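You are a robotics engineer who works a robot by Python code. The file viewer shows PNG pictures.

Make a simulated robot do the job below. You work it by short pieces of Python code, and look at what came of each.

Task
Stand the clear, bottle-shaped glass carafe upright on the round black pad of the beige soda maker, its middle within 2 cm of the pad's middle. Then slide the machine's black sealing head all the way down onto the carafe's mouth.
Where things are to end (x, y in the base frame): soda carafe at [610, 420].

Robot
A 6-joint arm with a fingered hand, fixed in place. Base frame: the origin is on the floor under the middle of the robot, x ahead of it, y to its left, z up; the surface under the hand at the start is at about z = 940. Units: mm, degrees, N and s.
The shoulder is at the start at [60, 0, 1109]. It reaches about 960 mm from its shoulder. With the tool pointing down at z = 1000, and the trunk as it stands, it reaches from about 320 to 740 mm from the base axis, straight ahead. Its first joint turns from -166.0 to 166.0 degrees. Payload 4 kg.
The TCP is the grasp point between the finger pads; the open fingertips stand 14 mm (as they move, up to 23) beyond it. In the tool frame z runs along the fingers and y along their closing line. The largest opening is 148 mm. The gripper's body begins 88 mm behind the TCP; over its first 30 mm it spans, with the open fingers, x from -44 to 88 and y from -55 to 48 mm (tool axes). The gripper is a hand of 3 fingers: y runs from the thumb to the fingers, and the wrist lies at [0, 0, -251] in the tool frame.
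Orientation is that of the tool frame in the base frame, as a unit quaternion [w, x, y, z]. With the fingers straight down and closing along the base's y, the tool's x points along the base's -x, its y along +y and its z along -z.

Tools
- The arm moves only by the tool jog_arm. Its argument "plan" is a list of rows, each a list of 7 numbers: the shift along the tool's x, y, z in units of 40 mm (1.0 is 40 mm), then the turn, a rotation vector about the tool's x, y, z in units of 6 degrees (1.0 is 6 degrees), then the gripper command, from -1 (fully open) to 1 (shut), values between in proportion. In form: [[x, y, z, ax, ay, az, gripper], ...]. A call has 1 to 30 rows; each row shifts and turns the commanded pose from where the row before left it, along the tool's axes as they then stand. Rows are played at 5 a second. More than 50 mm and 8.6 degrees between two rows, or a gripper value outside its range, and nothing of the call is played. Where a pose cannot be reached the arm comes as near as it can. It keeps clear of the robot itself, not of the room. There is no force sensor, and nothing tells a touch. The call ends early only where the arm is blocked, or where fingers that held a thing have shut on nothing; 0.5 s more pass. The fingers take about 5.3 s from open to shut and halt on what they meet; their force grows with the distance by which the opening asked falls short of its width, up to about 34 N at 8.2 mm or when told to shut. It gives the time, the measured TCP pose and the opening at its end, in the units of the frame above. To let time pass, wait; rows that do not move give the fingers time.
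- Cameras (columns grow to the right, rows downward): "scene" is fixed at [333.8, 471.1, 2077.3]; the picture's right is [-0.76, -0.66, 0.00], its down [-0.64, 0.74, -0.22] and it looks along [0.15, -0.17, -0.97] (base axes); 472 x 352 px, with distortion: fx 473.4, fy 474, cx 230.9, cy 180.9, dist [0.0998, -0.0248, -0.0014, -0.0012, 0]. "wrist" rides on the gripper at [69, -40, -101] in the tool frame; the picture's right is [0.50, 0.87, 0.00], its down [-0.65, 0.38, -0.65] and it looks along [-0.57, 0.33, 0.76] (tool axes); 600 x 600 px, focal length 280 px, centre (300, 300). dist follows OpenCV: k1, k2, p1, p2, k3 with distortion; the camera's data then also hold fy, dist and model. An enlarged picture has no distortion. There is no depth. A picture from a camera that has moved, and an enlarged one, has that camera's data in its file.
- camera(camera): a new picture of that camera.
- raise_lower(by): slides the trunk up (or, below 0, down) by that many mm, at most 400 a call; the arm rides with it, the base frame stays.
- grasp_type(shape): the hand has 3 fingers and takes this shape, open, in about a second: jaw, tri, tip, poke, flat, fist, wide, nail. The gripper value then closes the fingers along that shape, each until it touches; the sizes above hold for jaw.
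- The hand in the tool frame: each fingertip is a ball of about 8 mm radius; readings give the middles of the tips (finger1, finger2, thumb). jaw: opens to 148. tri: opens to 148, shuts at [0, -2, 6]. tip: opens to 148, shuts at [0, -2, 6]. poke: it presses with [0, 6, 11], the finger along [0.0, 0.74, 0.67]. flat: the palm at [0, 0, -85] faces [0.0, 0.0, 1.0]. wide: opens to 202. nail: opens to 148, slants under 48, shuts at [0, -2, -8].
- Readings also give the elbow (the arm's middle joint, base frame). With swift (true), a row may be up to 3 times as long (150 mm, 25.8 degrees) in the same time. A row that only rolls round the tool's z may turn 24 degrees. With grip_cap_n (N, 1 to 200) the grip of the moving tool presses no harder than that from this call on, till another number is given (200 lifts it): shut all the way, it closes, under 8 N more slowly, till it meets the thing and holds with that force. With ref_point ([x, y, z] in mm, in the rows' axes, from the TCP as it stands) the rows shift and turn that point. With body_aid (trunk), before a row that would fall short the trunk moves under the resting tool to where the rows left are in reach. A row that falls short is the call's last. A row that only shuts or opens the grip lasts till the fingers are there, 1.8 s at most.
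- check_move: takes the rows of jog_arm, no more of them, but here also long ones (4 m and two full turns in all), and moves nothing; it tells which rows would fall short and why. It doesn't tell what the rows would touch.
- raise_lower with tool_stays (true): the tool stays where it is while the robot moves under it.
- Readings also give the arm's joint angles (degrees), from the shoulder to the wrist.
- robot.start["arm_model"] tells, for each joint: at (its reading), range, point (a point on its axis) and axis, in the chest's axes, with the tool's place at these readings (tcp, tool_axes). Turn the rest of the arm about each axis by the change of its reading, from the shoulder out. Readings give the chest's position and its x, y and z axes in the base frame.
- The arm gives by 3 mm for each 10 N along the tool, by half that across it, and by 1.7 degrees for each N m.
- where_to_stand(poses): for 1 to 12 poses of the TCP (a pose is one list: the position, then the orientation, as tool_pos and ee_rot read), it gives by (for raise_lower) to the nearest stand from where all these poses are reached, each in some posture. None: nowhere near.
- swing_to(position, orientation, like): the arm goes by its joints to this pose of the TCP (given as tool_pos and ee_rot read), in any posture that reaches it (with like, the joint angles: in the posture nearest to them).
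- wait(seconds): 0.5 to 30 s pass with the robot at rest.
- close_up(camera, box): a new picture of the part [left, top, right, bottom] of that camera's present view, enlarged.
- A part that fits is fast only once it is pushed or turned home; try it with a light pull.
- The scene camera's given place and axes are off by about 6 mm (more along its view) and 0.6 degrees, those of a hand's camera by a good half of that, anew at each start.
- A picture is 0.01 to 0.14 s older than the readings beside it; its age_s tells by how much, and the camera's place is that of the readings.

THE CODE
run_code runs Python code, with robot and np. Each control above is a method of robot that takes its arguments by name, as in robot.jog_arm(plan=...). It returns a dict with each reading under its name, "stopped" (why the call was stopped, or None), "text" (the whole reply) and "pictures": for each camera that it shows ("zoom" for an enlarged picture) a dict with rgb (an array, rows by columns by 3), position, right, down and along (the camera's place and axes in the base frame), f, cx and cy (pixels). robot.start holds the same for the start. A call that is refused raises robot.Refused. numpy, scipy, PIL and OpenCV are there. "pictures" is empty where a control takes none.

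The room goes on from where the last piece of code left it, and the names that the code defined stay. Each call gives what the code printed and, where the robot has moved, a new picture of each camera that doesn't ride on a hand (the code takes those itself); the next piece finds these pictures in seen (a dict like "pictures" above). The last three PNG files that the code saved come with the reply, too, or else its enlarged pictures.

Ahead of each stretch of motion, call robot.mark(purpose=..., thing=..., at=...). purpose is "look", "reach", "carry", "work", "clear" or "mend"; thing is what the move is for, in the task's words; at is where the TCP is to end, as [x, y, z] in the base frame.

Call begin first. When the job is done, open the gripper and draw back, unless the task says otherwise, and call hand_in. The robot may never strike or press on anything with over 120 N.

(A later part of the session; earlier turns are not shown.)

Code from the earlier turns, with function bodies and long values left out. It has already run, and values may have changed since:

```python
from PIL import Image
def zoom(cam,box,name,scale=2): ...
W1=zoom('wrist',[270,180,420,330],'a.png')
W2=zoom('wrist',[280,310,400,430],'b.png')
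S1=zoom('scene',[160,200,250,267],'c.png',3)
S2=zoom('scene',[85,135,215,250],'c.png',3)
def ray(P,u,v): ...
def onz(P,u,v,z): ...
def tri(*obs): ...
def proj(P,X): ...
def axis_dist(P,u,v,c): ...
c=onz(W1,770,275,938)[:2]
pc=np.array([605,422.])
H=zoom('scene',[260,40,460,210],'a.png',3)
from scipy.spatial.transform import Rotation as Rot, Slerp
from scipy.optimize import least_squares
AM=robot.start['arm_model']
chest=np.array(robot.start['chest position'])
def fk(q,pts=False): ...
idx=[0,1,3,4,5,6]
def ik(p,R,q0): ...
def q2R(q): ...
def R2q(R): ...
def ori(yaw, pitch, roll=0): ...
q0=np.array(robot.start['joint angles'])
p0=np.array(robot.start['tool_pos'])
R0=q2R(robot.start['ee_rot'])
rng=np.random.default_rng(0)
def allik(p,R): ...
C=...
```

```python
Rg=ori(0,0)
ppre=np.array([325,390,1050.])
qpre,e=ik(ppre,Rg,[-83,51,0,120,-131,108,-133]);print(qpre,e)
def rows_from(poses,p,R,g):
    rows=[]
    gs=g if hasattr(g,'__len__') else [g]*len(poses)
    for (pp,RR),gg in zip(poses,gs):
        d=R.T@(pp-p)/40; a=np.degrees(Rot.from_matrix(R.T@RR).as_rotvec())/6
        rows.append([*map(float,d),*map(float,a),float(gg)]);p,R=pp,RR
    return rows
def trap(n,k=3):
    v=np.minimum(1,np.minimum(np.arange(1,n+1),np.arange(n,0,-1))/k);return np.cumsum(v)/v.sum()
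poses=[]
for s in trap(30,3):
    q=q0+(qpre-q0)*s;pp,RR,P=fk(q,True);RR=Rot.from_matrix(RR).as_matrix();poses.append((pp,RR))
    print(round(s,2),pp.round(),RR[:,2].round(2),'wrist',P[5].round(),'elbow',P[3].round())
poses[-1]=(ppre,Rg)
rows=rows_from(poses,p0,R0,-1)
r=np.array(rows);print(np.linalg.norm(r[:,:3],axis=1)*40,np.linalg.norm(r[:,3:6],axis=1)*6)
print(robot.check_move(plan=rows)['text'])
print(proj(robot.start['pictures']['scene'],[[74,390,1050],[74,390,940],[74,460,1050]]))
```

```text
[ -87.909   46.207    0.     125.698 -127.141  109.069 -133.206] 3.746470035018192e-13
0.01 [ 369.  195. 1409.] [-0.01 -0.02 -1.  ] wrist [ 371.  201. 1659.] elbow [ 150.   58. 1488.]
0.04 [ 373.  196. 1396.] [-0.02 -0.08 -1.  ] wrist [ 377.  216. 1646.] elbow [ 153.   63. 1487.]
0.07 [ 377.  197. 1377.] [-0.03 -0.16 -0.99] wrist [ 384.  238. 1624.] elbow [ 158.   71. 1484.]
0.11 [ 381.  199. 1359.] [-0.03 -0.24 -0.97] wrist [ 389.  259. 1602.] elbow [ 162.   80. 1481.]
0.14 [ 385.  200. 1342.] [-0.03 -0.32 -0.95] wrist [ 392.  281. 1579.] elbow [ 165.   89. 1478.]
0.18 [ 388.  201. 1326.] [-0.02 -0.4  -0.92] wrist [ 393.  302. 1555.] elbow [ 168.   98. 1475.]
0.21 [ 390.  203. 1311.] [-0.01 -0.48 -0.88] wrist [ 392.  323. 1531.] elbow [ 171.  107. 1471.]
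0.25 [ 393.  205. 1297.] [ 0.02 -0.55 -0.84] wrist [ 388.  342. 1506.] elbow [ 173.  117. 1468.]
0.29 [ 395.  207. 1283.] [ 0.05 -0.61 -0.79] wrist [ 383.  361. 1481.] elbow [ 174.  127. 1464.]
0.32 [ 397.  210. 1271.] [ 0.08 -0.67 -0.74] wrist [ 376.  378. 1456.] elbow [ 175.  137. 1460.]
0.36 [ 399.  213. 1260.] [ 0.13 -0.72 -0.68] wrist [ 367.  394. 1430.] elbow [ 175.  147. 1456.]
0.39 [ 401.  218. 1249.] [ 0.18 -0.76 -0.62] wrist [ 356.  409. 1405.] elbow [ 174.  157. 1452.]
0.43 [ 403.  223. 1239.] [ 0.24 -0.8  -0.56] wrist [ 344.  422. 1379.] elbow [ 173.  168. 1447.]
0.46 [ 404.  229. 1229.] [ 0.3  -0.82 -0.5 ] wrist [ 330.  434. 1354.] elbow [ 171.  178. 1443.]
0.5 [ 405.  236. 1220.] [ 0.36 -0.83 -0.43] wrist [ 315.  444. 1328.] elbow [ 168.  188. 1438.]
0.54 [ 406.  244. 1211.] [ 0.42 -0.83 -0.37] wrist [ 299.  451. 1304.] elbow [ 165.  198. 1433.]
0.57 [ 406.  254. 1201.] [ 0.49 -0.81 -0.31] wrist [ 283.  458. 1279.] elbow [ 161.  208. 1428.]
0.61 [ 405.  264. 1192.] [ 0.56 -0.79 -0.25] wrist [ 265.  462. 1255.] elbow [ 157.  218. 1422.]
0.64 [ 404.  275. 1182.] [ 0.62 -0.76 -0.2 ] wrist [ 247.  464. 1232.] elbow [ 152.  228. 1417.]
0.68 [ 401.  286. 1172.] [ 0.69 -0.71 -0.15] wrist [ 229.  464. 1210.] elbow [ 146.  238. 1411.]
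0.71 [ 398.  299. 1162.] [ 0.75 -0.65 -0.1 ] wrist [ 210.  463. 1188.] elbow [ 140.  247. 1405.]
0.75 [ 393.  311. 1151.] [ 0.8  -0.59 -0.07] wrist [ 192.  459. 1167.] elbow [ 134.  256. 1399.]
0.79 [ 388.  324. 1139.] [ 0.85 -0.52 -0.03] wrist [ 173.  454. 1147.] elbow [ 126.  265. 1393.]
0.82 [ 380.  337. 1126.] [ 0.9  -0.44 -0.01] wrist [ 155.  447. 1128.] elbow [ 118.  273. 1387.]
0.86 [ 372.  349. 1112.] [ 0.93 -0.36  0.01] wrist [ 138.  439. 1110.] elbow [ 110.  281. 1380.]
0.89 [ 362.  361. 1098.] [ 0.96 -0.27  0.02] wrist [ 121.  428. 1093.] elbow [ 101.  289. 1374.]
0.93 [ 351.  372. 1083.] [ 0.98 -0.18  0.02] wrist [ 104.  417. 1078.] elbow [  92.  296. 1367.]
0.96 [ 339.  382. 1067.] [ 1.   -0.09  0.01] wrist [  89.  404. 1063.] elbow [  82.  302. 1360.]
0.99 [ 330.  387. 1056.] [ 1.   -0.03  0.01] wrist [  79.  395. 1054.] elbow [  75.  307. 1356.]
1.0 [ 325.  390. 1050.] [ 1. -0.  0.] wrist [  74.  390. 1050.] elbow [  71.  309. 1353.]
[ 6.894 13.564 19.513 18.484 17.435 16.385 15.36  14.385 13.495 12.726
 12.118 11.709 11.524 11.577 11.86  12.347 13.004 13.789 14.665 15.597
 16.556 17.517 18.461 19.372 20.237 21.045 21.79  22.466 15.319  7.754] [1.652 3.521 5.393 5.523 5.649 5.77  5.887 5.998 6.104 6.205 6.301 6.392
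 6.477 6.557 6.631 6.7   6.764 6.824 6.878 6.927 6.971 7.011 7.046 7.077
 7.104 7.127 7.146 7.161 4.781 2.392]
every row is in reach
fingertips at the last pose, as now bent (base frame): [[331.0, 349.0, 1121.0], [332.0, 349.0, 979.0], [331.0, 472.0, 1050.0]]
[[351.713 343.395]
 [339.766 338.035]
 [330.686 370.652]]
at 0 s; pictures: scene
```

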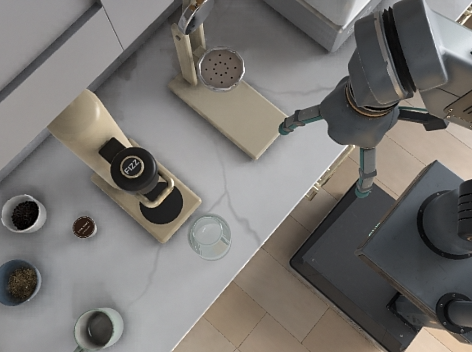

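```python
def handpts(r=82):
    pts=[]
    for a in (30,150,-90):
        u=np.array([np.cos(np.radians(a)),np.sin(np.radians(a)),0])
        ch=np.array([[35,-91],[r*0.6+21,-42],[r+1.5,-9],[r,6]])
        for i in range(3):
            for t in np.linspace(0,1,5):
                c=ch[i]*(1-t)+ch[i+1]*t;pts.append(u*c[0]+[0,0,c[1]])
    pts+= [[80,-47,-101],[69,-40,-92]]
    return np.array(pts)
def clr(p,R,c=(449,410),top=1150):
    X=p+handpts()@R.T
    dr=np.linalg.norm(X[:,:2]-c,axis=1)-46;dz=X[:,2]-top
    return (np.hypot(np.maximum(dr,0),np.maximum(dz,0))).min()-9, X[:,2].min()-9
ppre=np.array([335,390,1040.])
qpre,e=ik(ppre,Rg,qpre)
poses=[];qq=q0
for s in trap(30,3):
    q=q0+(qpre-q0)*s;pp,RR=fk(q);RR=Rot.from_matrix(RR).as_matrix()
    pp[0]=p0[0]+(ppre[0]-p0[0])*s-22*np.sin(np.pi*s**2)
    pp[1]=.5*pp[1]+.5*(p0[1]+(ppre[1]-p0[1])*s)
    poses.append((pp,RR));qq,e=ik(pp,RR,qq)
    print(round(s,2),pp.round(),qq.round(),round(e,1),np.round(clr(pp,RR)))
poses[-1]=(ppre,Rg)
rows=rows_from(poses,p0,R0,-1)
print(robot.check_move(plan=rows)['text'])
```

```text
0.01 [ 367.  196. 1409.] [ -33.   10.    0.   54.  -72.  160. -128.] 0.0 [ 272. 1392.]
0.04 [ 366.  199. 1395.] [ -35.   10.    0.   56.  -73.  158. -127.] 0.0 [ 256. 1376.]
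0.07 [ 365.  203. 1376.] [ -38.   11.    0.   60.  -74.  156. -126.] 0.0 [ 232. 1352.]
0.11 [ 363.  207. 1358.] [ -41.   12.    0.   63.  -76.  155. -126.] 0.0 [ 210. 1329.]
0.14 [ 361.  211. 1341.] [ -43.   13.    0.   66.  -79.  154. -126.] 0.0 [ 189. 1307.]
0.18 [ 359.  215. 1324.] [ -46.   15.    0.   69.  -81.  153. -126.] 0.0 [ 169. 1286.]
0.21 [ 357.  219. 1309.] [ -49.   16.    0.   71.  -83.  152. -126.] 0.0 [ 151. 1266.]
0.25 [ 355.  223. 1295.] [ -51.   17.    0.   74.  -86.  151. -127.] 0.0 [ 135. 1247.]
0.29 [ 353.  228. 1282.] [ -54.   19.    0.   76.  -88.  150. -127.] 0.0 [ 121. 1229.]
0.32 [ 350.  233. 1269.] [ -56.   20.    0.   79.  -91.  150. -128.] 0.0 [ 107. 1212.]
0.36 [ 347.  238. 1258.] [ -59.   22.    0.   81.  -93.  149. -129.] 0.0 [  96. 1196.]
0.39 [ 344.  243. 1247.] [ -61.   23.    0.   84.  -95.  148. -130.] 0.0 [  86. 1181.]
0.43 [ 342.  249. 1237.] [ -64.   25.    0.   86.  -98.  148. -130.] 0.0 [  80. 1167.]
0.46 [ 339.  256. 1227.] [ -66.   26.    0.   88. -100.  147. -131.] 0.0 [  78. 1153.]
0.5 [ 336.  263. 1217.] [ -68.   28.    0.   91. -101.  145. -132.] 0.0 [  78. 1140.]
0.54 [ 333.  271. 1208.] [ -71.   29.    0.   93. -103.  144. -132.] 0.0 [  81. 1127.]
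0.57 [ 330.  279. 1198.] [ -73.   31.    0.   96. -104.  142. -133.] 0.0 [  84. 1115.]
0.61 [ 328.  288. 1189.] [ -75.   32.    0.   98. -106.  140. -133.] 0.0 [  88. 1103.]
0.64 [ 325.  297. 1179.] [ -77.   34.    0.  100. -107.  138. -134.] 0.0 [  91. 1091.]
0.68 [ 324.  306. 1168.] [ -79.   35.    0.  103. -108.  136. -134.] 0.0 [  81. 1079.]
0.71 [ 322.  316. 1157.] [ -81.   37.    0.  105. -109.  133. -134.] 0.0 [  64. 1067.]
0.75 [ 322.  326. 1146.] [ -83.   38.    0.  108. -111.  130. -134.] 0.0 [  49. 1054.]
0.79 [ 321.  336. 1133.] [ -84.   39.    0.  110. -112.  127. -134.] 0.0 [  37. 1041.]
0.82 [ 322.  346. 1120.] [ -85.   41.    0.  113. -114.  124. -134.] 0.0 [  34. 1028.]
0.86 [ 323.  355. 1105.] [ -86.   42.    0.  115. -116.  121. -133.] 0.0 [  39. 1014.]
0.89 [ 325.  365. 1090.] [ -87.   44.    0.  118. -118.  117. -133.] 0.0 [  46. 1000.]
0.93 [ 328.  374. 1074.] [ -87.   45.    0.  120. -121.  114. -132.] 0.0 [ 54. 987.]
0.96 [ 331.  382. 1058.] [ -87.   46.    0.  123. -124.  111. -132.] 0.0 [ 62. 973.]
0.99 [ 334.  388. 1046.] [ -87.   47.    0.  124. -127.  110. -132.] 0.0 [ 67. 963.]
1.0 [ 335.  390. 1040.] [ -86.   48.    0.  125. -129.  109. -132.] 0.0 [ 69. 959.]
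every row is in reach
fingertips at the last pose, as now bent (base frame): [[341.0, 349.0, 1111.0], [342.0, 349.0, 969.0], [341.0, 472.0, 1040.0]]
at 0 s; pictures: scene
```

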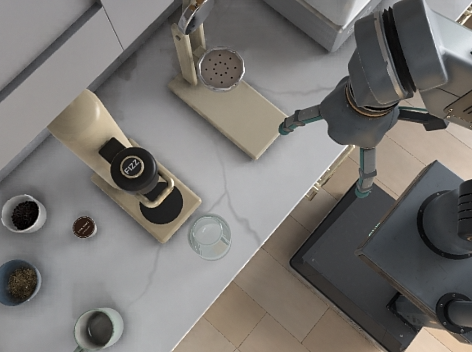

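```python
robot.mark(purpose='reach',thing='soda carafe',at=[335,390,1040])
LOG=[]
def do(rows,**k):
    global st,cp,cR
    st=robot.jog_arm(plan=rows,**k);LOG.append(st)
    print(st['text']);return st
do(rows);cp,cR=ppre.copy(),Rg.copy()
def wpic(name='w.png'):
    a=robot.camera(camera='wrist')['pictures']['wrist'];a['scale']=2
    Image.fromarray(a['rgb']).resize((1200,1200),Image.LANCZOS).save(name);return a
WB=wpic()
print({k:v for k,v in WB.items() if k!='rgb'})
```

```text
clock: 7.2
tool_pos: [336.7, 389.1, 1040.5]
ee_rot: [0.0, 0.706, 0.001, 0.708]
grip_width: 147.8
shape: jaw
fingertips: [[70.3, 42.0, 6.0], [-70.4, 40.7, 6.0], [0.8, -82.3, 5.2]]
joint angles: [-86.2, 47.6, 0.0, 125.7, -129.0, 109.2, -131.7]
elbow: [81.6, 314.5, 1348.1]
joints allow a turn about the tool's z of: [300.0, -40.0]
trunk travel left (down, up): [-540.0, 50.0]
chest position: [-0.4, 1.2, 1108.8]
chest axes: [[1.0, 0.0, 0.0004], [0.0, 1.0, -0.0014], [-0.0004, 0.0014, 1.0]]
{'position': array([ 235.1,  428.6, 1109.1]), 'right': array([-0.   , -0.866,  0.5  ]), 'down': array([-0.65 , -0.38 , -0.658]), 'along': array([ 0.76 , -0.326, -0.563]), 'f': 280.3, 'cx': 300.0, 'cy': 300.0, 'age_s': 0.124, 'scale': 2}
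at 7 s; pictures: scene, w.png
```

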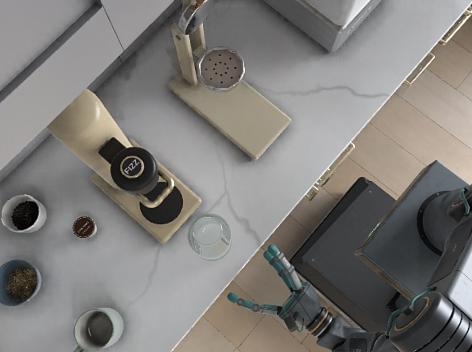

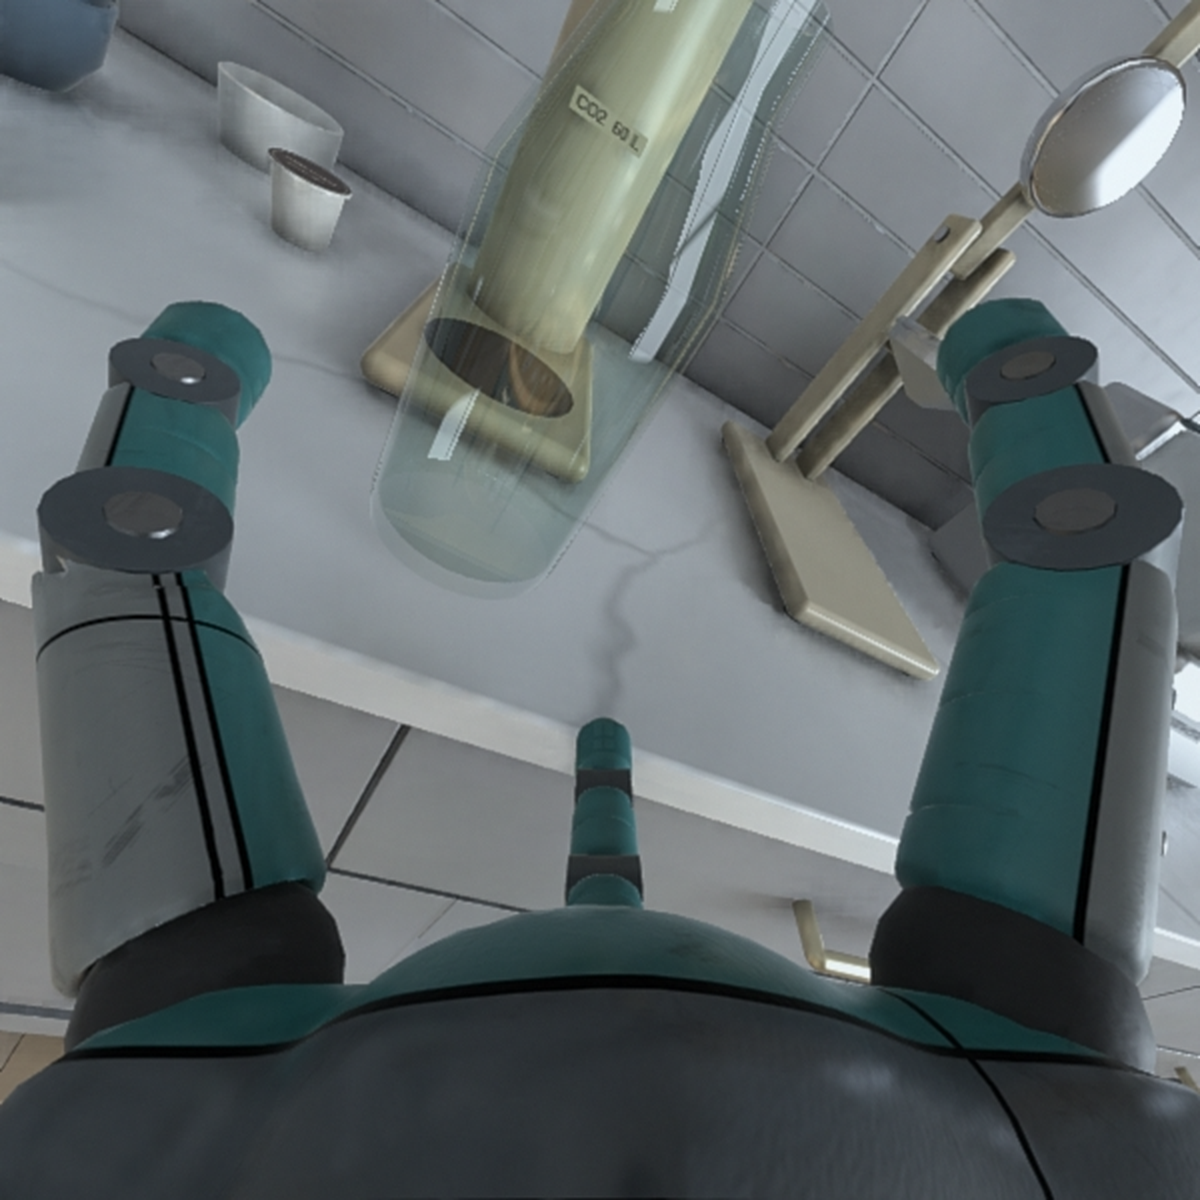

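```python
B1=zoom('wrist',[170,140,350,320],'a.png')
B2=zoom('wrist',[200,0,430,230],'b.png')
SB=zoom('scene',[180,200,340,330],'c.png',3)
```

```text
a.png {'position': array([ 235.1,  428.6, 1109.1]), 'right': array([-0.   , -0.866,  0.5  ]), 'down': array([-0.65 , -0.38 , -0.658]), 'along': array([ 0.76 , -0.326, -0.563]), 'f': 934.2, 'cx': 433.3, 'cy': 533.3, 'age_s': 0.124, 'scale': 2} (600, 600, 3)
b.png {'position': array([ 235.1,  428.6, 1109.1]), 'right': array([-0.   , -0.866,  0.5  ]), 'down': array([-0.65 , -0.38 , -0.658]), 'along': array([ 0.76 , -0.326, -0.563]), 'f': 731.1, 'cx': 260.9, 'cy': 782.6, 'age_s': 0.124, 'scale': 2} (600, 600, 3)
c.png {'position': array([ 333.8,  471.1, 2077.3]), 'right': array([-0.755, -0.655,  0.   ]), 'down': array([-0.639,  0.736, -0.223]), 'along': array([ 0.146, -0.168, -0.975]), 'f': 1291.2, 'cx': 157.0, 'cy': -52.1, 'age_s': 0.106, 'scale': 3} (351, 472, 3)
at 7 s; pictures: a.png, b.png, c.png
```

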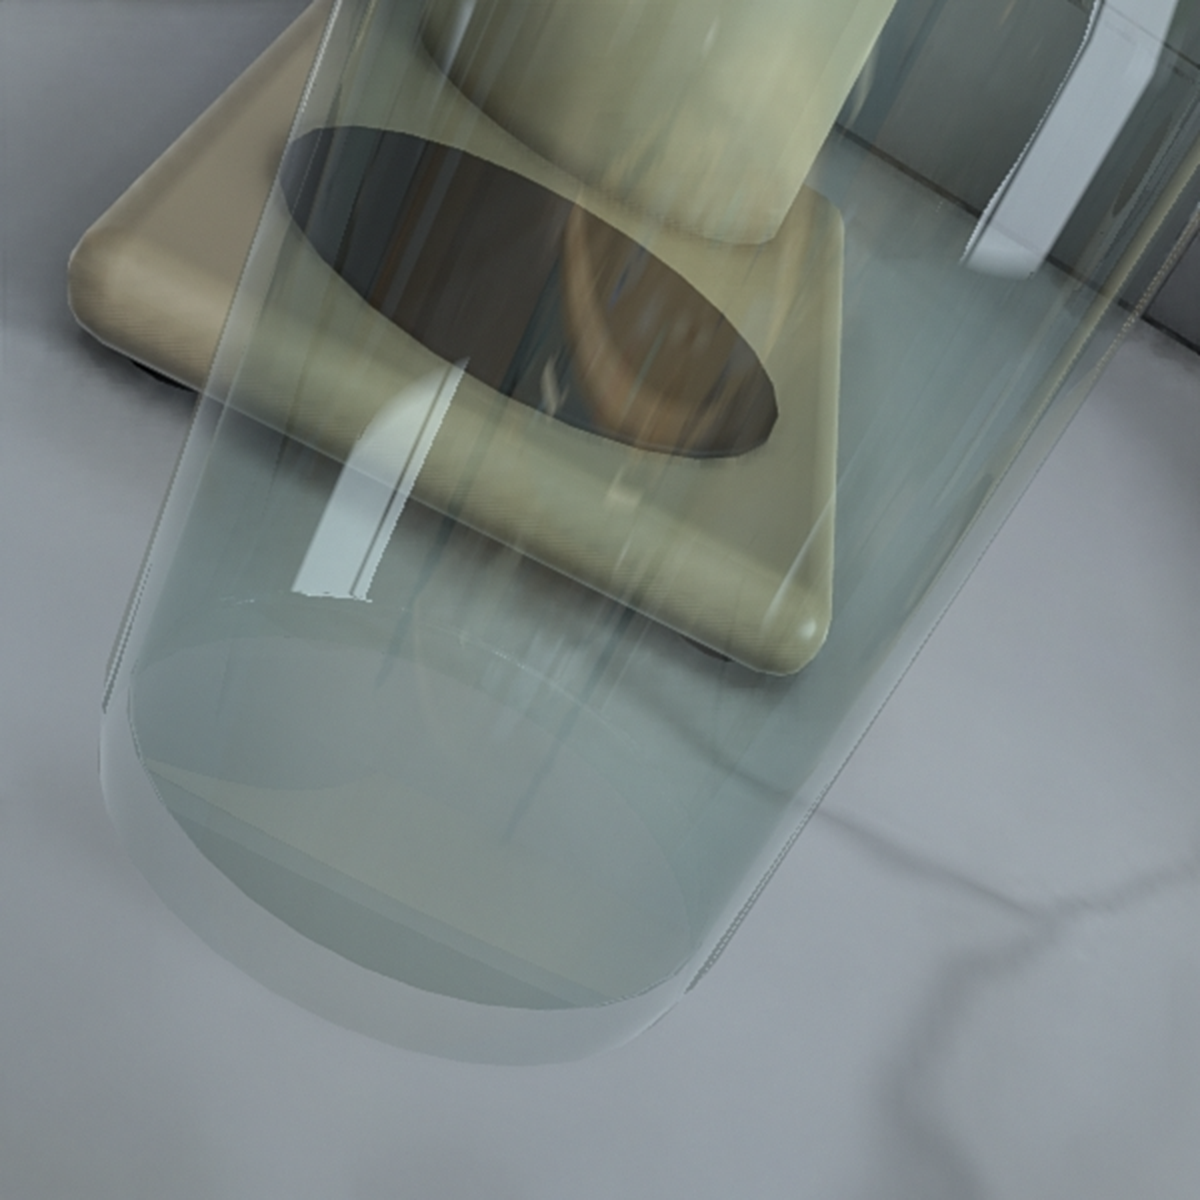

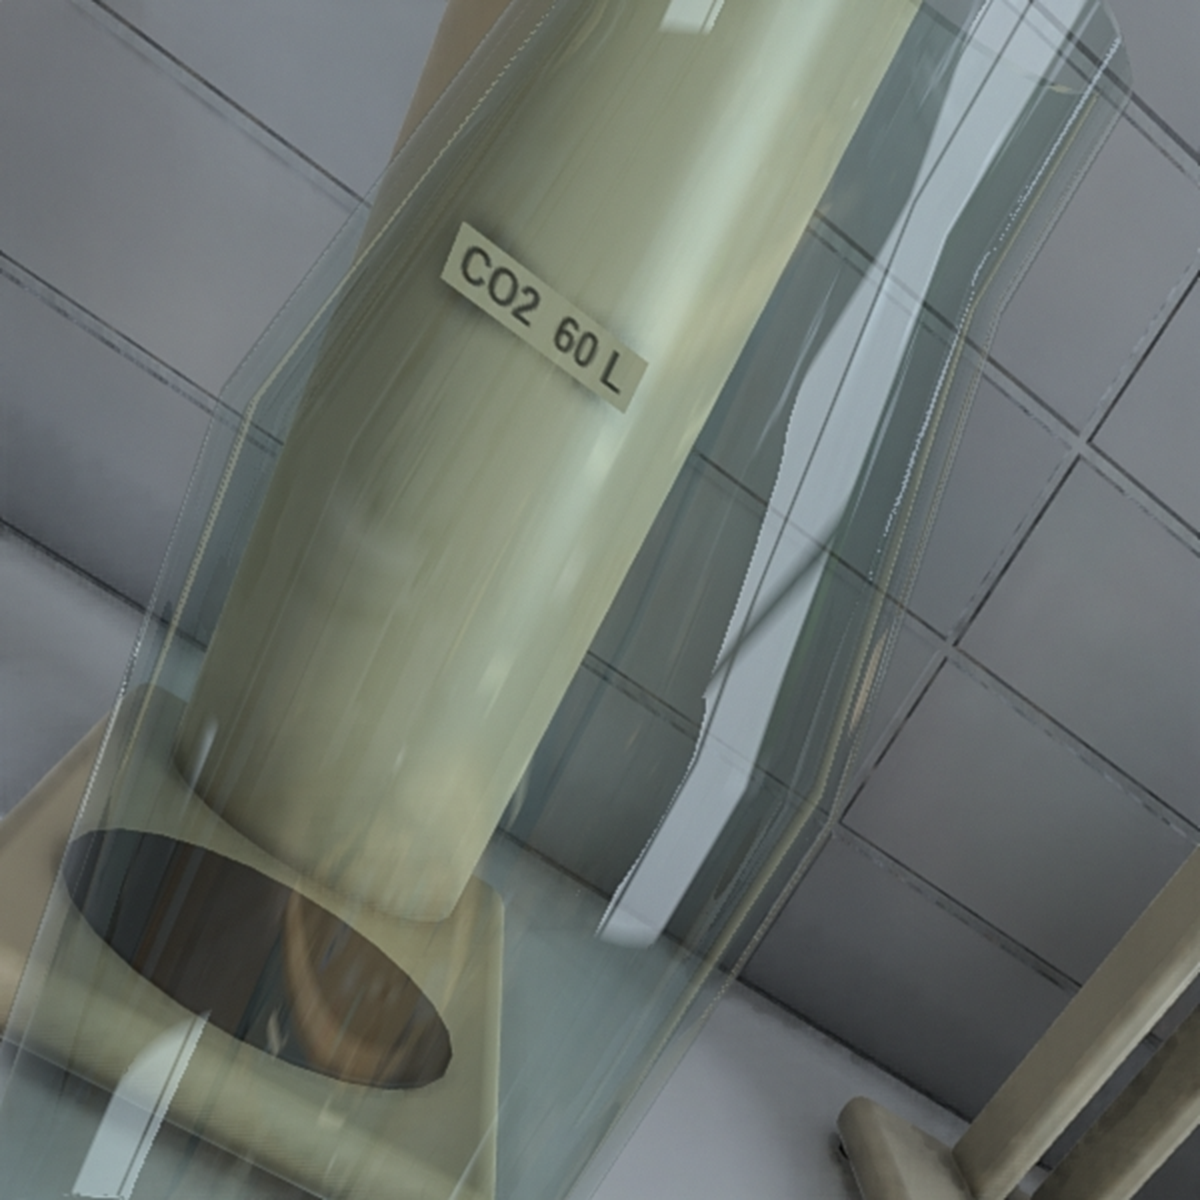

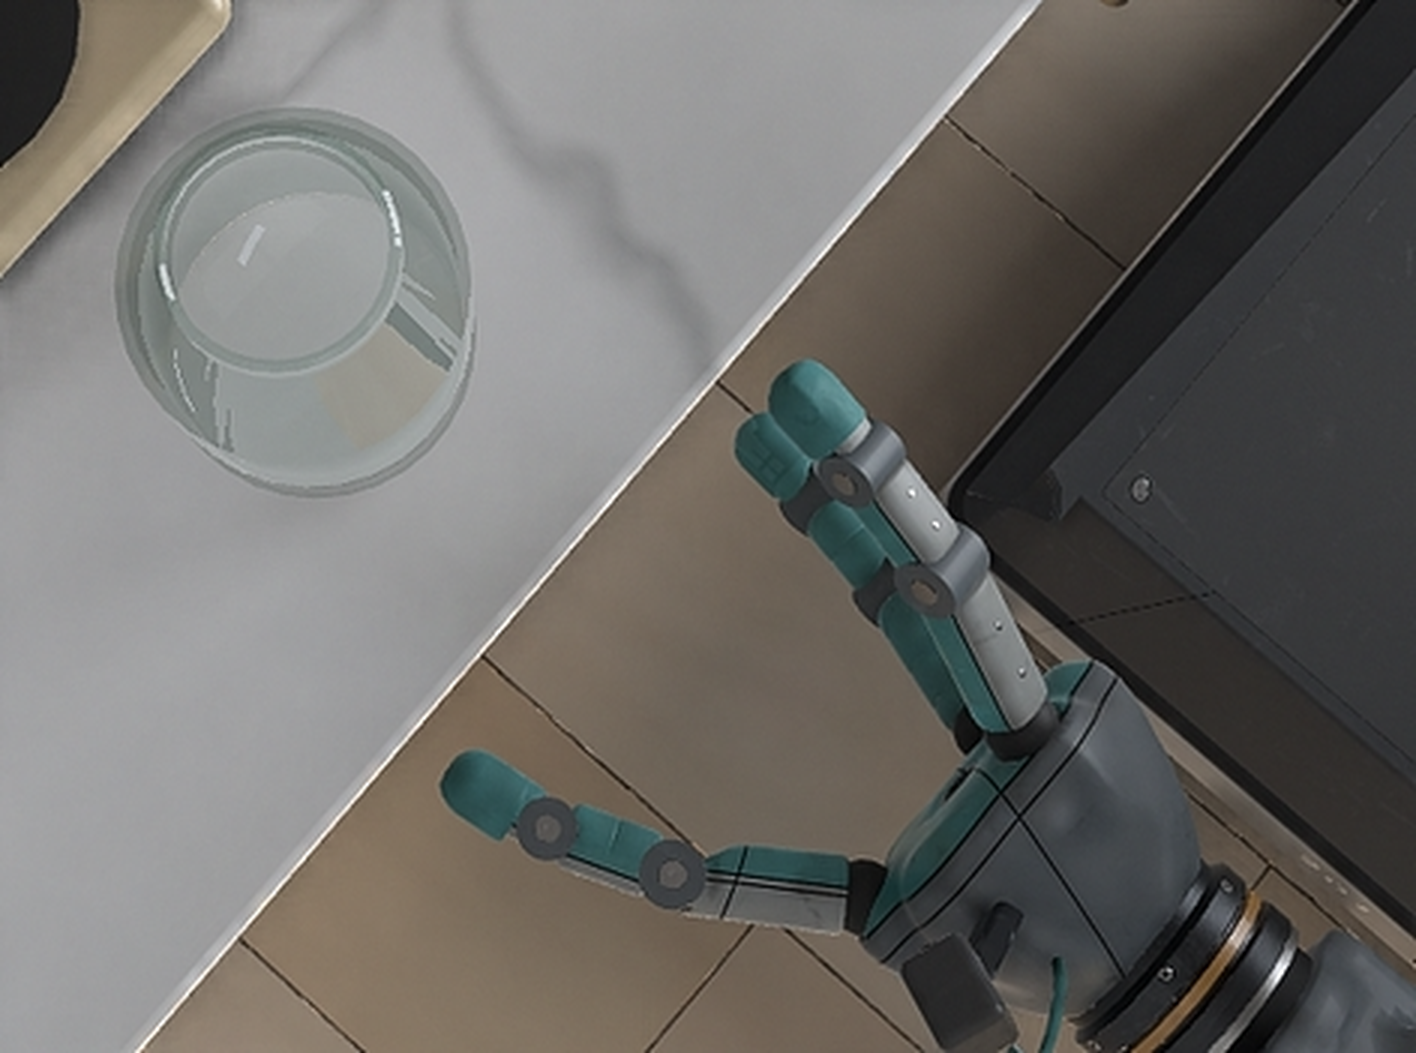

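```python
def corr(P,e):
    M=np.c_[P['right'],P['down'],P['along']];M=Rot.from_matrix(M).as_matrix()
    Q=dict(P);Q['position']=P['position']+M@e[:3];M=M@Rot.from_rotvec(np.radians(e[3:])).as_matrix()
    Q['right'],Q['down'],Q['along']=M.T;return Q
def isS(P): return P['position'][2]>2000
PT={'vein':[(W1,292,243,4),(B1,1052,918,8),(S2,1403,527,10)],
'tl':[(W2,483,281,2),(B2,464,222,2)],'bl':[(W2,482,244,2),(B2,441,277,2)],'tr':[(W2,289,207,2),(B2,648,363,2)],
'pod':[(W2,820,128,3),(S2,106,841,3),(WB,310,172,2)],
'fizz':[(W2,693,879,3),(S2,538,291,3)],'armL':[(W2,535,988,6),(S2,238,160,5)],
'hR':[(W2,775,435,12),(S2,895,430,10)],'hL':[(W2,1045,530,12),(S2,715,637,10)]}
def tips(s): return np.array(s['tool_pos'])+np.array(s['fingertips'])@q2R(s['ee_rot']).T
t0=tips(robot.start);t1=tips(LOG[0])
KN=[(H,t0[0],730,938,6),(H,t0[1],247,548,6),(SB,t1[0],806,397,4),(SB,t1[1],767,447,4),(SB,t1[2],476,785,4)]
PAD=[(W1,323,738),(W1,665,715),(W1,505,591),(W1,480,871),(W1,380,628),(W1,620,815),(W1,630,642),(W1,360,822),
(S2,1004,620),(S2,806,817),(S2,608,630),(S2,810,427),(S2,945,762),(S2,665,762),
(B1,279,172),(B1,345,126),(B1,778,415),(B1,710,458),(B1,540,184),(B1,490,396),(B1,680,275),(B1,350,285)]
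EDGE=[(W1,1060,0),(W1,1200,90)]
CYL=[(W1,621,420),(W1,652,540),(W1,985,295),(W1,1040,395),(B1,118,655),(B1,197,400),(B1,290,130),(B1,730,935),(B1,940,615),(B1,1130,330),(B2,180,515),(B2,760,945)]
BOT=[(B1,520,1065),(B1,400,1044),(B1,250,975),(B1,150,885),(B1,600,1052),(W1,790,111),(W1,700,135),(W1,640,185),(S1,820,961),(S1,1040,875)]
MOU=[(W1,920,843),(W1,1098,690),(W1,794,750),(W1,980,597),(S1,745,718),(S1,983,490),(S1,513,490),(S1,750,262)]
SH=[(S1,428,550),(S1,775,205),(S1,1114,540)]
names=list(PT)
def res(x,show=False):
    ew,es=x[:6],x[6:12];pad=x[12:16];car=x[16:23];X=x[23:].reshape(-1,3)
    c=lambda P:corr(P,es if isS(P) else ew)
    r={}
    r['prior']=np.r_[ew[:3]/2.5,ew[3:]/.25,es[:3]/np.array([4,4,8]),es[3:]/.4]
    for n,Xi in zip(names,X):
        r[n]=np.concatenate([(proj(c(P),Xi)[0]-[u,v])/s for P,u,v,s in PT[n]])
    r['kn']=np.concatenate([(proj(c(P),Xi)[0]-[u,v])/s for P,Xi,u,v,s in KN])
    r['pad']=np.array([np.linalg.norm(onz(c(P),u,v,pad[2])[:2]-pad[:2])-pad[3] for P,u,v in PAD])/1
    def ad(P,u,v):
        o,d=ray(c(P),u,v);d=d[:2]/np.linalg.norm(d[:2]);w=car[:2]-o[:2];return abs(d[0]*w[1]-d[1]*w[0])
    r['cyl']=np.array([ad(*o)-car[2] for o in CYL])/.7
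    r['bot']=np.array([np.linalg.norm(onz(c(P),u,v,X[0,2]+1)[:2]-car[:2])-car[2] for P,u,v in BOT])/1.5
    r['mou']=np.array([np.linalg.norm(onz(c(P),u,v,car[3])[:2]-car[:2])-car[4] for P,u,v in MOU])/1
    r['sh']=np.r_[[np.linalg.norm(onz(c(P),u,v,car[5])[:2]-car[:2])-car[2] for P,u,v in SH],(car[5]-1070)/5,car[6]]
    if show:
        for k in r: print(k,r[k].round(1))
    return np.concatenate(list(r.values()))
x0=np.r_[np.zeros(12),605,422,950,50,449,410,45,1140,29,1070,0,np.concatenate([tri(*[o[:3] for o in PT[n]])[0] for n in names])]
sol=least_squares(res,x0);x=sol.x;res(x,True)
sd=np.sqrt(np.diag(np.linalg.inv(sol.jac.T@sol.jac)))
ew,es=x[:6],x[6:12];pad=x[12:16];car=x[16:23]
print('ew',ew,'es',es,'\npad',pad,sd[12:16],'\ncar',car,sd[16:23]);print(dict(zip(names,x[23:].reshape(-1,3).round(1))))
for uv in ((222,392),(835,820),(1000,315),(1132,85),(510,5)): print(uv,axis_dist(corr(B2,ew),*uv,car[:2]))
print('nozzle',axis_dist(corr(W2,ew),630,420,pad[:2]))
```

```text
prior [-0.1  0.5  0.5 -3.2 -0.9 -0.   0.4 -1.5  0.5  1.6 -1.5 -0.6]
vein [ 0.6  0.3  0.5  0.2  0.3 -0.8]
tl [-0.3 -0.2 -0.2 -0.2]
bl [-0.5 -0.5 -0.3 -0.5]
tr [0. 0. 0. 0.]
pod [-0.   0.3  0.1  0.2  0.1  0.2]
fizz [ 0. -0. -0. -0.]
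armL [-0.1  0.   0.   0.1]
hR [-0.7  0.4  0.2  0.8]
hL [-0.4  0.3  0.2  0.5]
kn [-0.3 -0.6  2.3  0.  -0.4 -0.4 -0.8 -0.5  0.3  0. ]
pad [-0.8 -0.4 -0.3 -0.   0.9 -1.  -1.2 -1.4 -1.1 -0.6  0.1 -0.2  0.1 -0.6
  0.1  0.8 -0.4 -0.5  1.6  3.8  1.2  0.1]
cyl [ 0.4  0.3 -0.4 -0.5 -1.   0.3  0.2 -0.2 -0.4 -0.2  0.1  0.3]
bot [-0.  -0.   0.2 -0.  -0.5 -0.2 -0.1 -0.3 -0.4  0.5]
mou [ 0.7  1.  -0.2  0.7  0.   0.7 -1.  -1.9]
sh [ 0.5  1.3  0.1  1.3 -0. ]
ew [-0.259  1.338  1.137 -0.809 -0.234 -0.01 ] es [ 1.796 -6.198  4.194  0.653 -0.596 -0.25 ] 
pad [610.337 419.937 964.656  52.083] [1.333 0.58  1.199 0.287] 
car [ 459.777  408.544   45.655 1148.116   29.446 1076.605   -0.   ] [0.878 0.537 0.285 1.464 0.375 3.863 1.   ]
{'vein': array([514.6, 293.8, 942.9]), 'tl': array([ 681.8,  445.2, 1108.5]), 'bl': array([ 681.4,  445.4, 1097.8]), 'tr': array([ 682.5,  395.7, 1108.5]), 'pod': array([700.7, 579.5, 982.7]), 'fizz': array([ 610.6,  420.8, 1292.6]), 'armL': array([ 678.3,  439.2, 1275.5]), 'hR': array([ 549.4,  394.4, 1259.3]), 'hL': array([ 548.5,  446.4, 1257.9])}
(222, 392) (np.float64(45.8), np.float64(1080.9))
(835, 820) (np.float64(-45.0), np.float64(1080.9))
(1000, 315) (np.float64(-29.3), np.float64(1131.4))
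(1132, 85) (np.float64(-28.8), np.float64(1152.3))
(510, 5) (np.float64(31.8), np.float64(1125.1))
nozzle (np.float64(0.7), np.float64(1204.9))
at 7 s; pictures: none, as the robot has not moved
```

```python
def cur(): return np.array(st['tool_pos']),q2R(st['ee_rot'])
def gval(w): return 1-2*w/148
from scipy.interpolate import PchipInterpolator
def path(wps,n,k=3):
    wps=np.array(wps,float);d=np.r_[0,np.cumsum(np.linalg.norm(np.diff(wps,axis=0),axis=1))]
    return PchipInterpolator(d/d[-1],wps)(trap(n,k))
def mk(wps,n,g,R1=None,k=3):
    p,R=cur();P=path([p,*wps],n,k)
    R1=R if R1 is None else R1
    S=Slerp([0,1],Rot.from_matrix([R,R1]))(np.clip(trap(n,k),0,1)).as_matrix()
    return rows_from(list(zip(P,S)),p,R,g)
robot.mark(purpose='reach',thing='soda carafe',at=[458,390,1028])
do(mk([[400,388,1032],[458,390,1028]],10,-1,Rg))
WC=wpic()
SC=zoom('scene',[170,200,270,290],'c.png',3)
```

```text
clock: 9.5
tool_pos: [455.8, 389.9, 1026.9]
ee_rot: [0.001, 0.706, 0.0, 0.709]
grip_width: 147.8
shape: jaw
fingertips: [[70.3, 42.0, 6.0], [-70.4, 40.7, 6.0], [0.8, -82.3, 5.2]]
joint angles: [-69.4, 50.6, 0.0, 119.9, -143.6, 105.1, -132.1]
elbow: [174.6, 306.2, 1327.9]
joints allow a turn about the tool's z of: [300.0, -40.0]
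trunk travel left (down, up): [-540.0, 50.0]
chest position: [0.0, 1.2, 1108.8]
chest axes: [[1.0, 0.0, 0.0], [0.0, 1.0, -0.0015], [0.0, 0.0015, 1.0]]
c.png {'position': array([ 333.8,  471.1, 2077.3]), 'right': array([-0.755, -0.655,  0.   ]), 'down': array([-0.639,  0.736, -0.223]), 'along': array([ 0.146, -0.168, -0.975]), 'f': 1856.9, 'cx': 278.4, 'cy': -74.9, 'age_s': 0.097, 'scale': 3} (351, 472, 3)
at 10 s; pictures: scene, w.png, c.png
```

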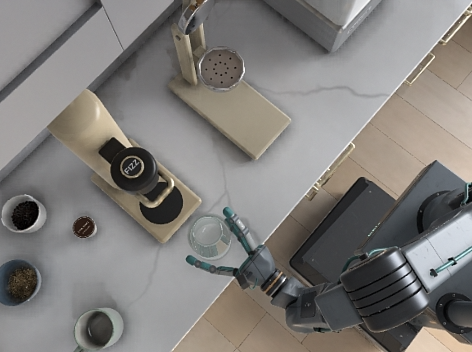

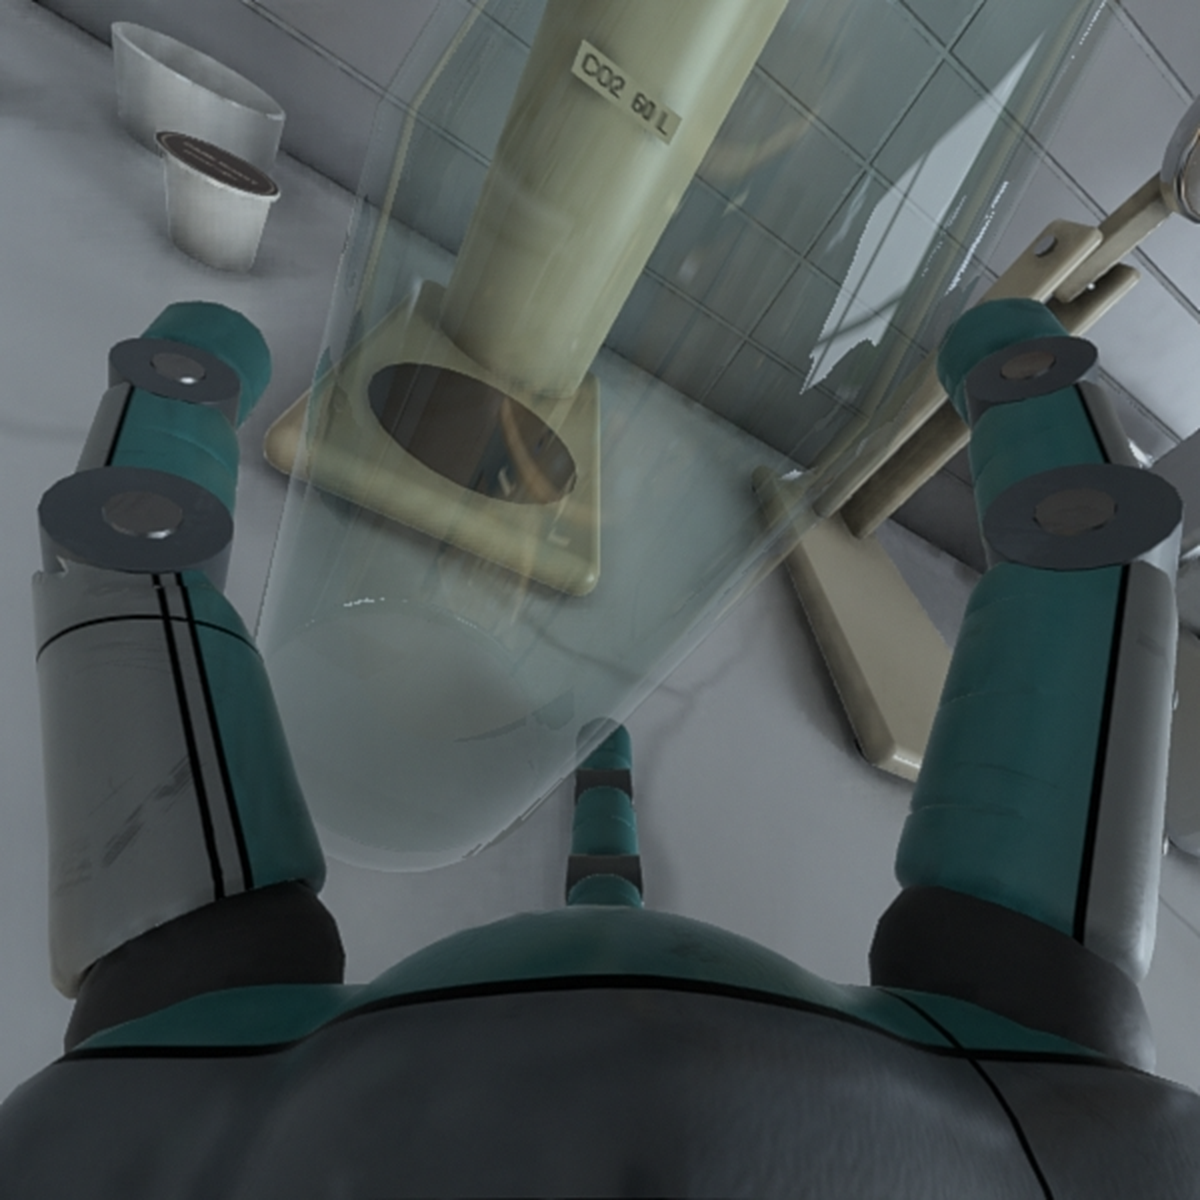

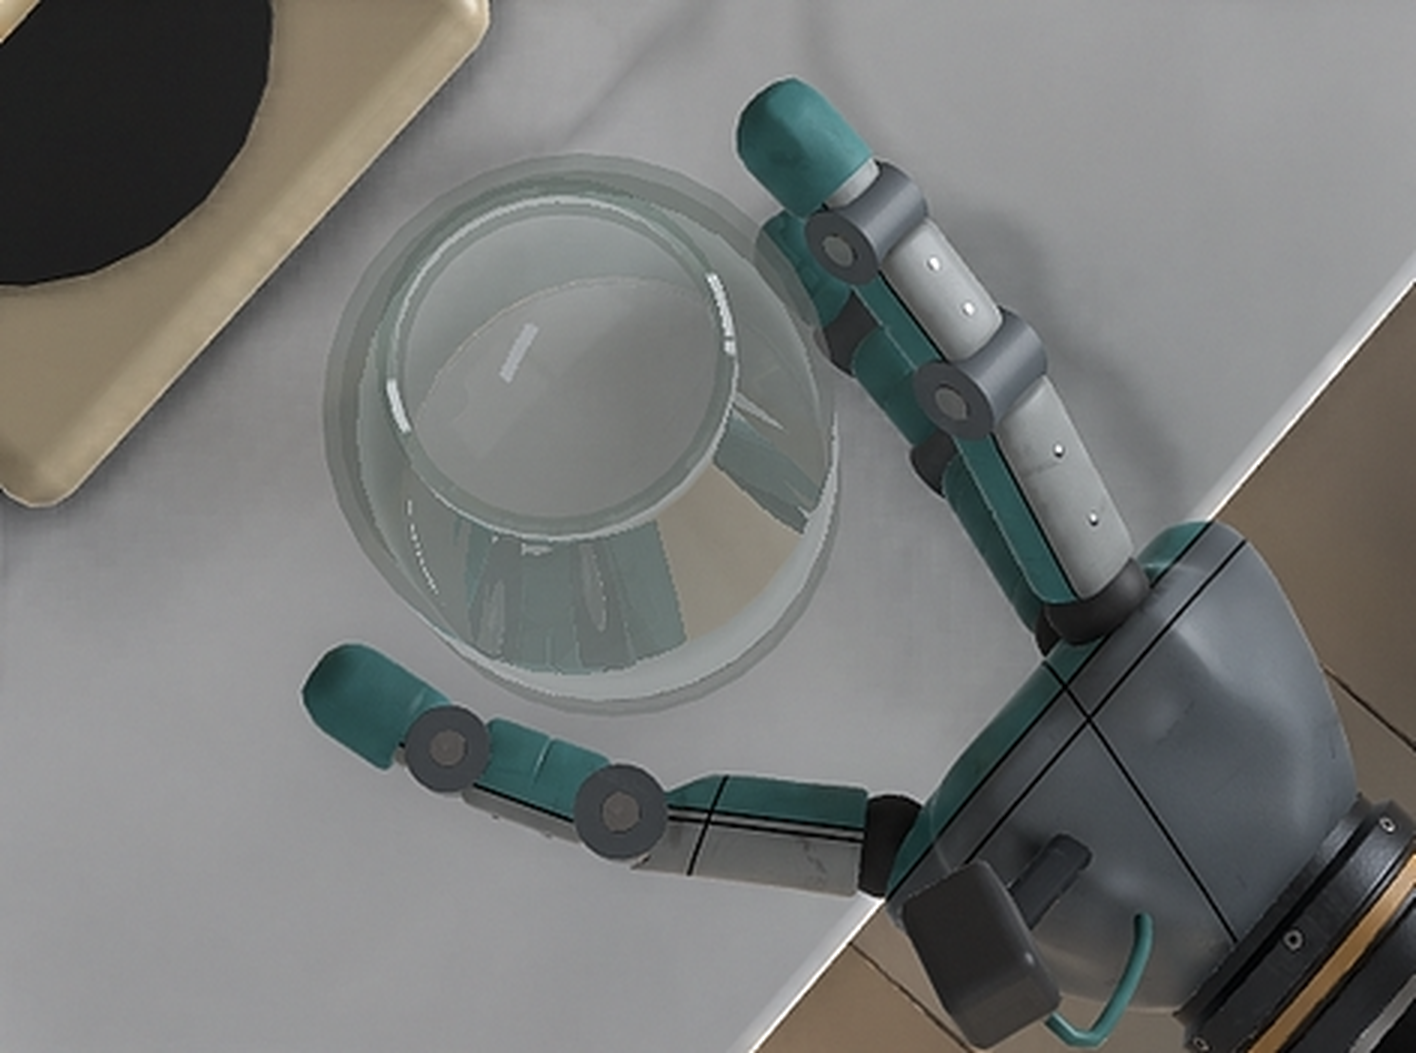

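```python
c=corr(SC,es)
for uv,z in (((345,686),1028),((447,747),1036),((621,812),1036),((890,845),1028),((782,122),1097),((563,370),1150),((580,410),1081)):
    print(onz(c,*uv,z)-cur()[0],onz(c,*uv,z))
for uv in ((257,640),(350,230),(380,100),(520,820),(740,597)): print(axis_dist(corr(WC,ew),*uv,car[:2]))
print(onz(corr(WC,ew),690,695,943),onz(corr(WC,ew),395,871,944))
```

```text
[ 8.586 82.784  1.1  ] [ 464.386  472.684 1028.   ]
[-14.028  78.511   9.1  ] [ 441.772  468.411 1036.   ]
[-45.973  66.128   9.1  ] [ 409.827  456.028 1036.   ]
[-86.753  37.721   1.1  ] [ 369.047  427.621 1028.   ]
[  8.857 -42.279  70.1  ] [ 464.657  347.621 1097.   ]
[  1.647  19.476 123.1  ] [ 457.447  409.376 1150.   ]
[ 3.555 18.673 54.1  ] [ 459.355  408.573 1081.   ]
(np.float64(46.5), np.float64(972.6))
(np.float64(47.2), np.float64(1066.2))
(np.float64(47.2), np.float64(1081.7))
(np.float64(-42.7), np.float64(949.6))
(np.float64(-43.0), np.float64(1048.1))
[516.386 297.101 943.   ] [416.375 403.342 944.   ]
at 10 s; pictures: none, as the robot has not moved
```

```python
robot.mark(purpose='reach',thing='soda carafe',at=[459,391,1027])
do([[0,-0.02,0.08,0,0,0,gval(136)],[0,0,0,0,0,0,gval(112)],[0,0,0,0,0,0,gval(112)]])
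WD=wpic()
SD=zoom('scene',[170,200,270,290],'c.png',3)
```

```text
clock: 11.5
tool_pos: [460.0, 391.5, 1027.3]
ee_rot: [-0.001, 0.706, 0.0, 0.708]
grip_width: 108.5
shape: jaw
fingertips: [[47.7, 30.4, 6.9], [-50.6, 30.6, 7.3], [-0.2, -70.5, 5.7]]
joint angles: [-69.1, 50.8, 0.0, 119.4, -143.8, 104.9, -132.1]
elbow: [178.8, 306.5, 1325.7]
joints allow a turn about the tool's z of: [300.0, -40.0]
trunk travel left (down, up): [-540.0, 50.0]
chest position: [-0.2, 1.1, 1108.8]
chest axes: [[1.0, 0.0, 0.0002], [0.0, 1.0, -0.0014], [-0.0002, 0.0014, 1.0]]
c.png {'position': array([ 333.8,  471.1, 2077.3]), 'right': array([-0.755, -0.655,  0.   ]), 'down': array([-0.639,  0.736, -0.223]), 'along': array([ 0.146, -0.168, -0.975]), 'f': 1856.9, 'cx': 278.4, 'cy': -74.9, 'age_s': 0.111, 'scale': 3} (351, 472, 3)
at 11 s; pictures: scene, w.png, c.png
```

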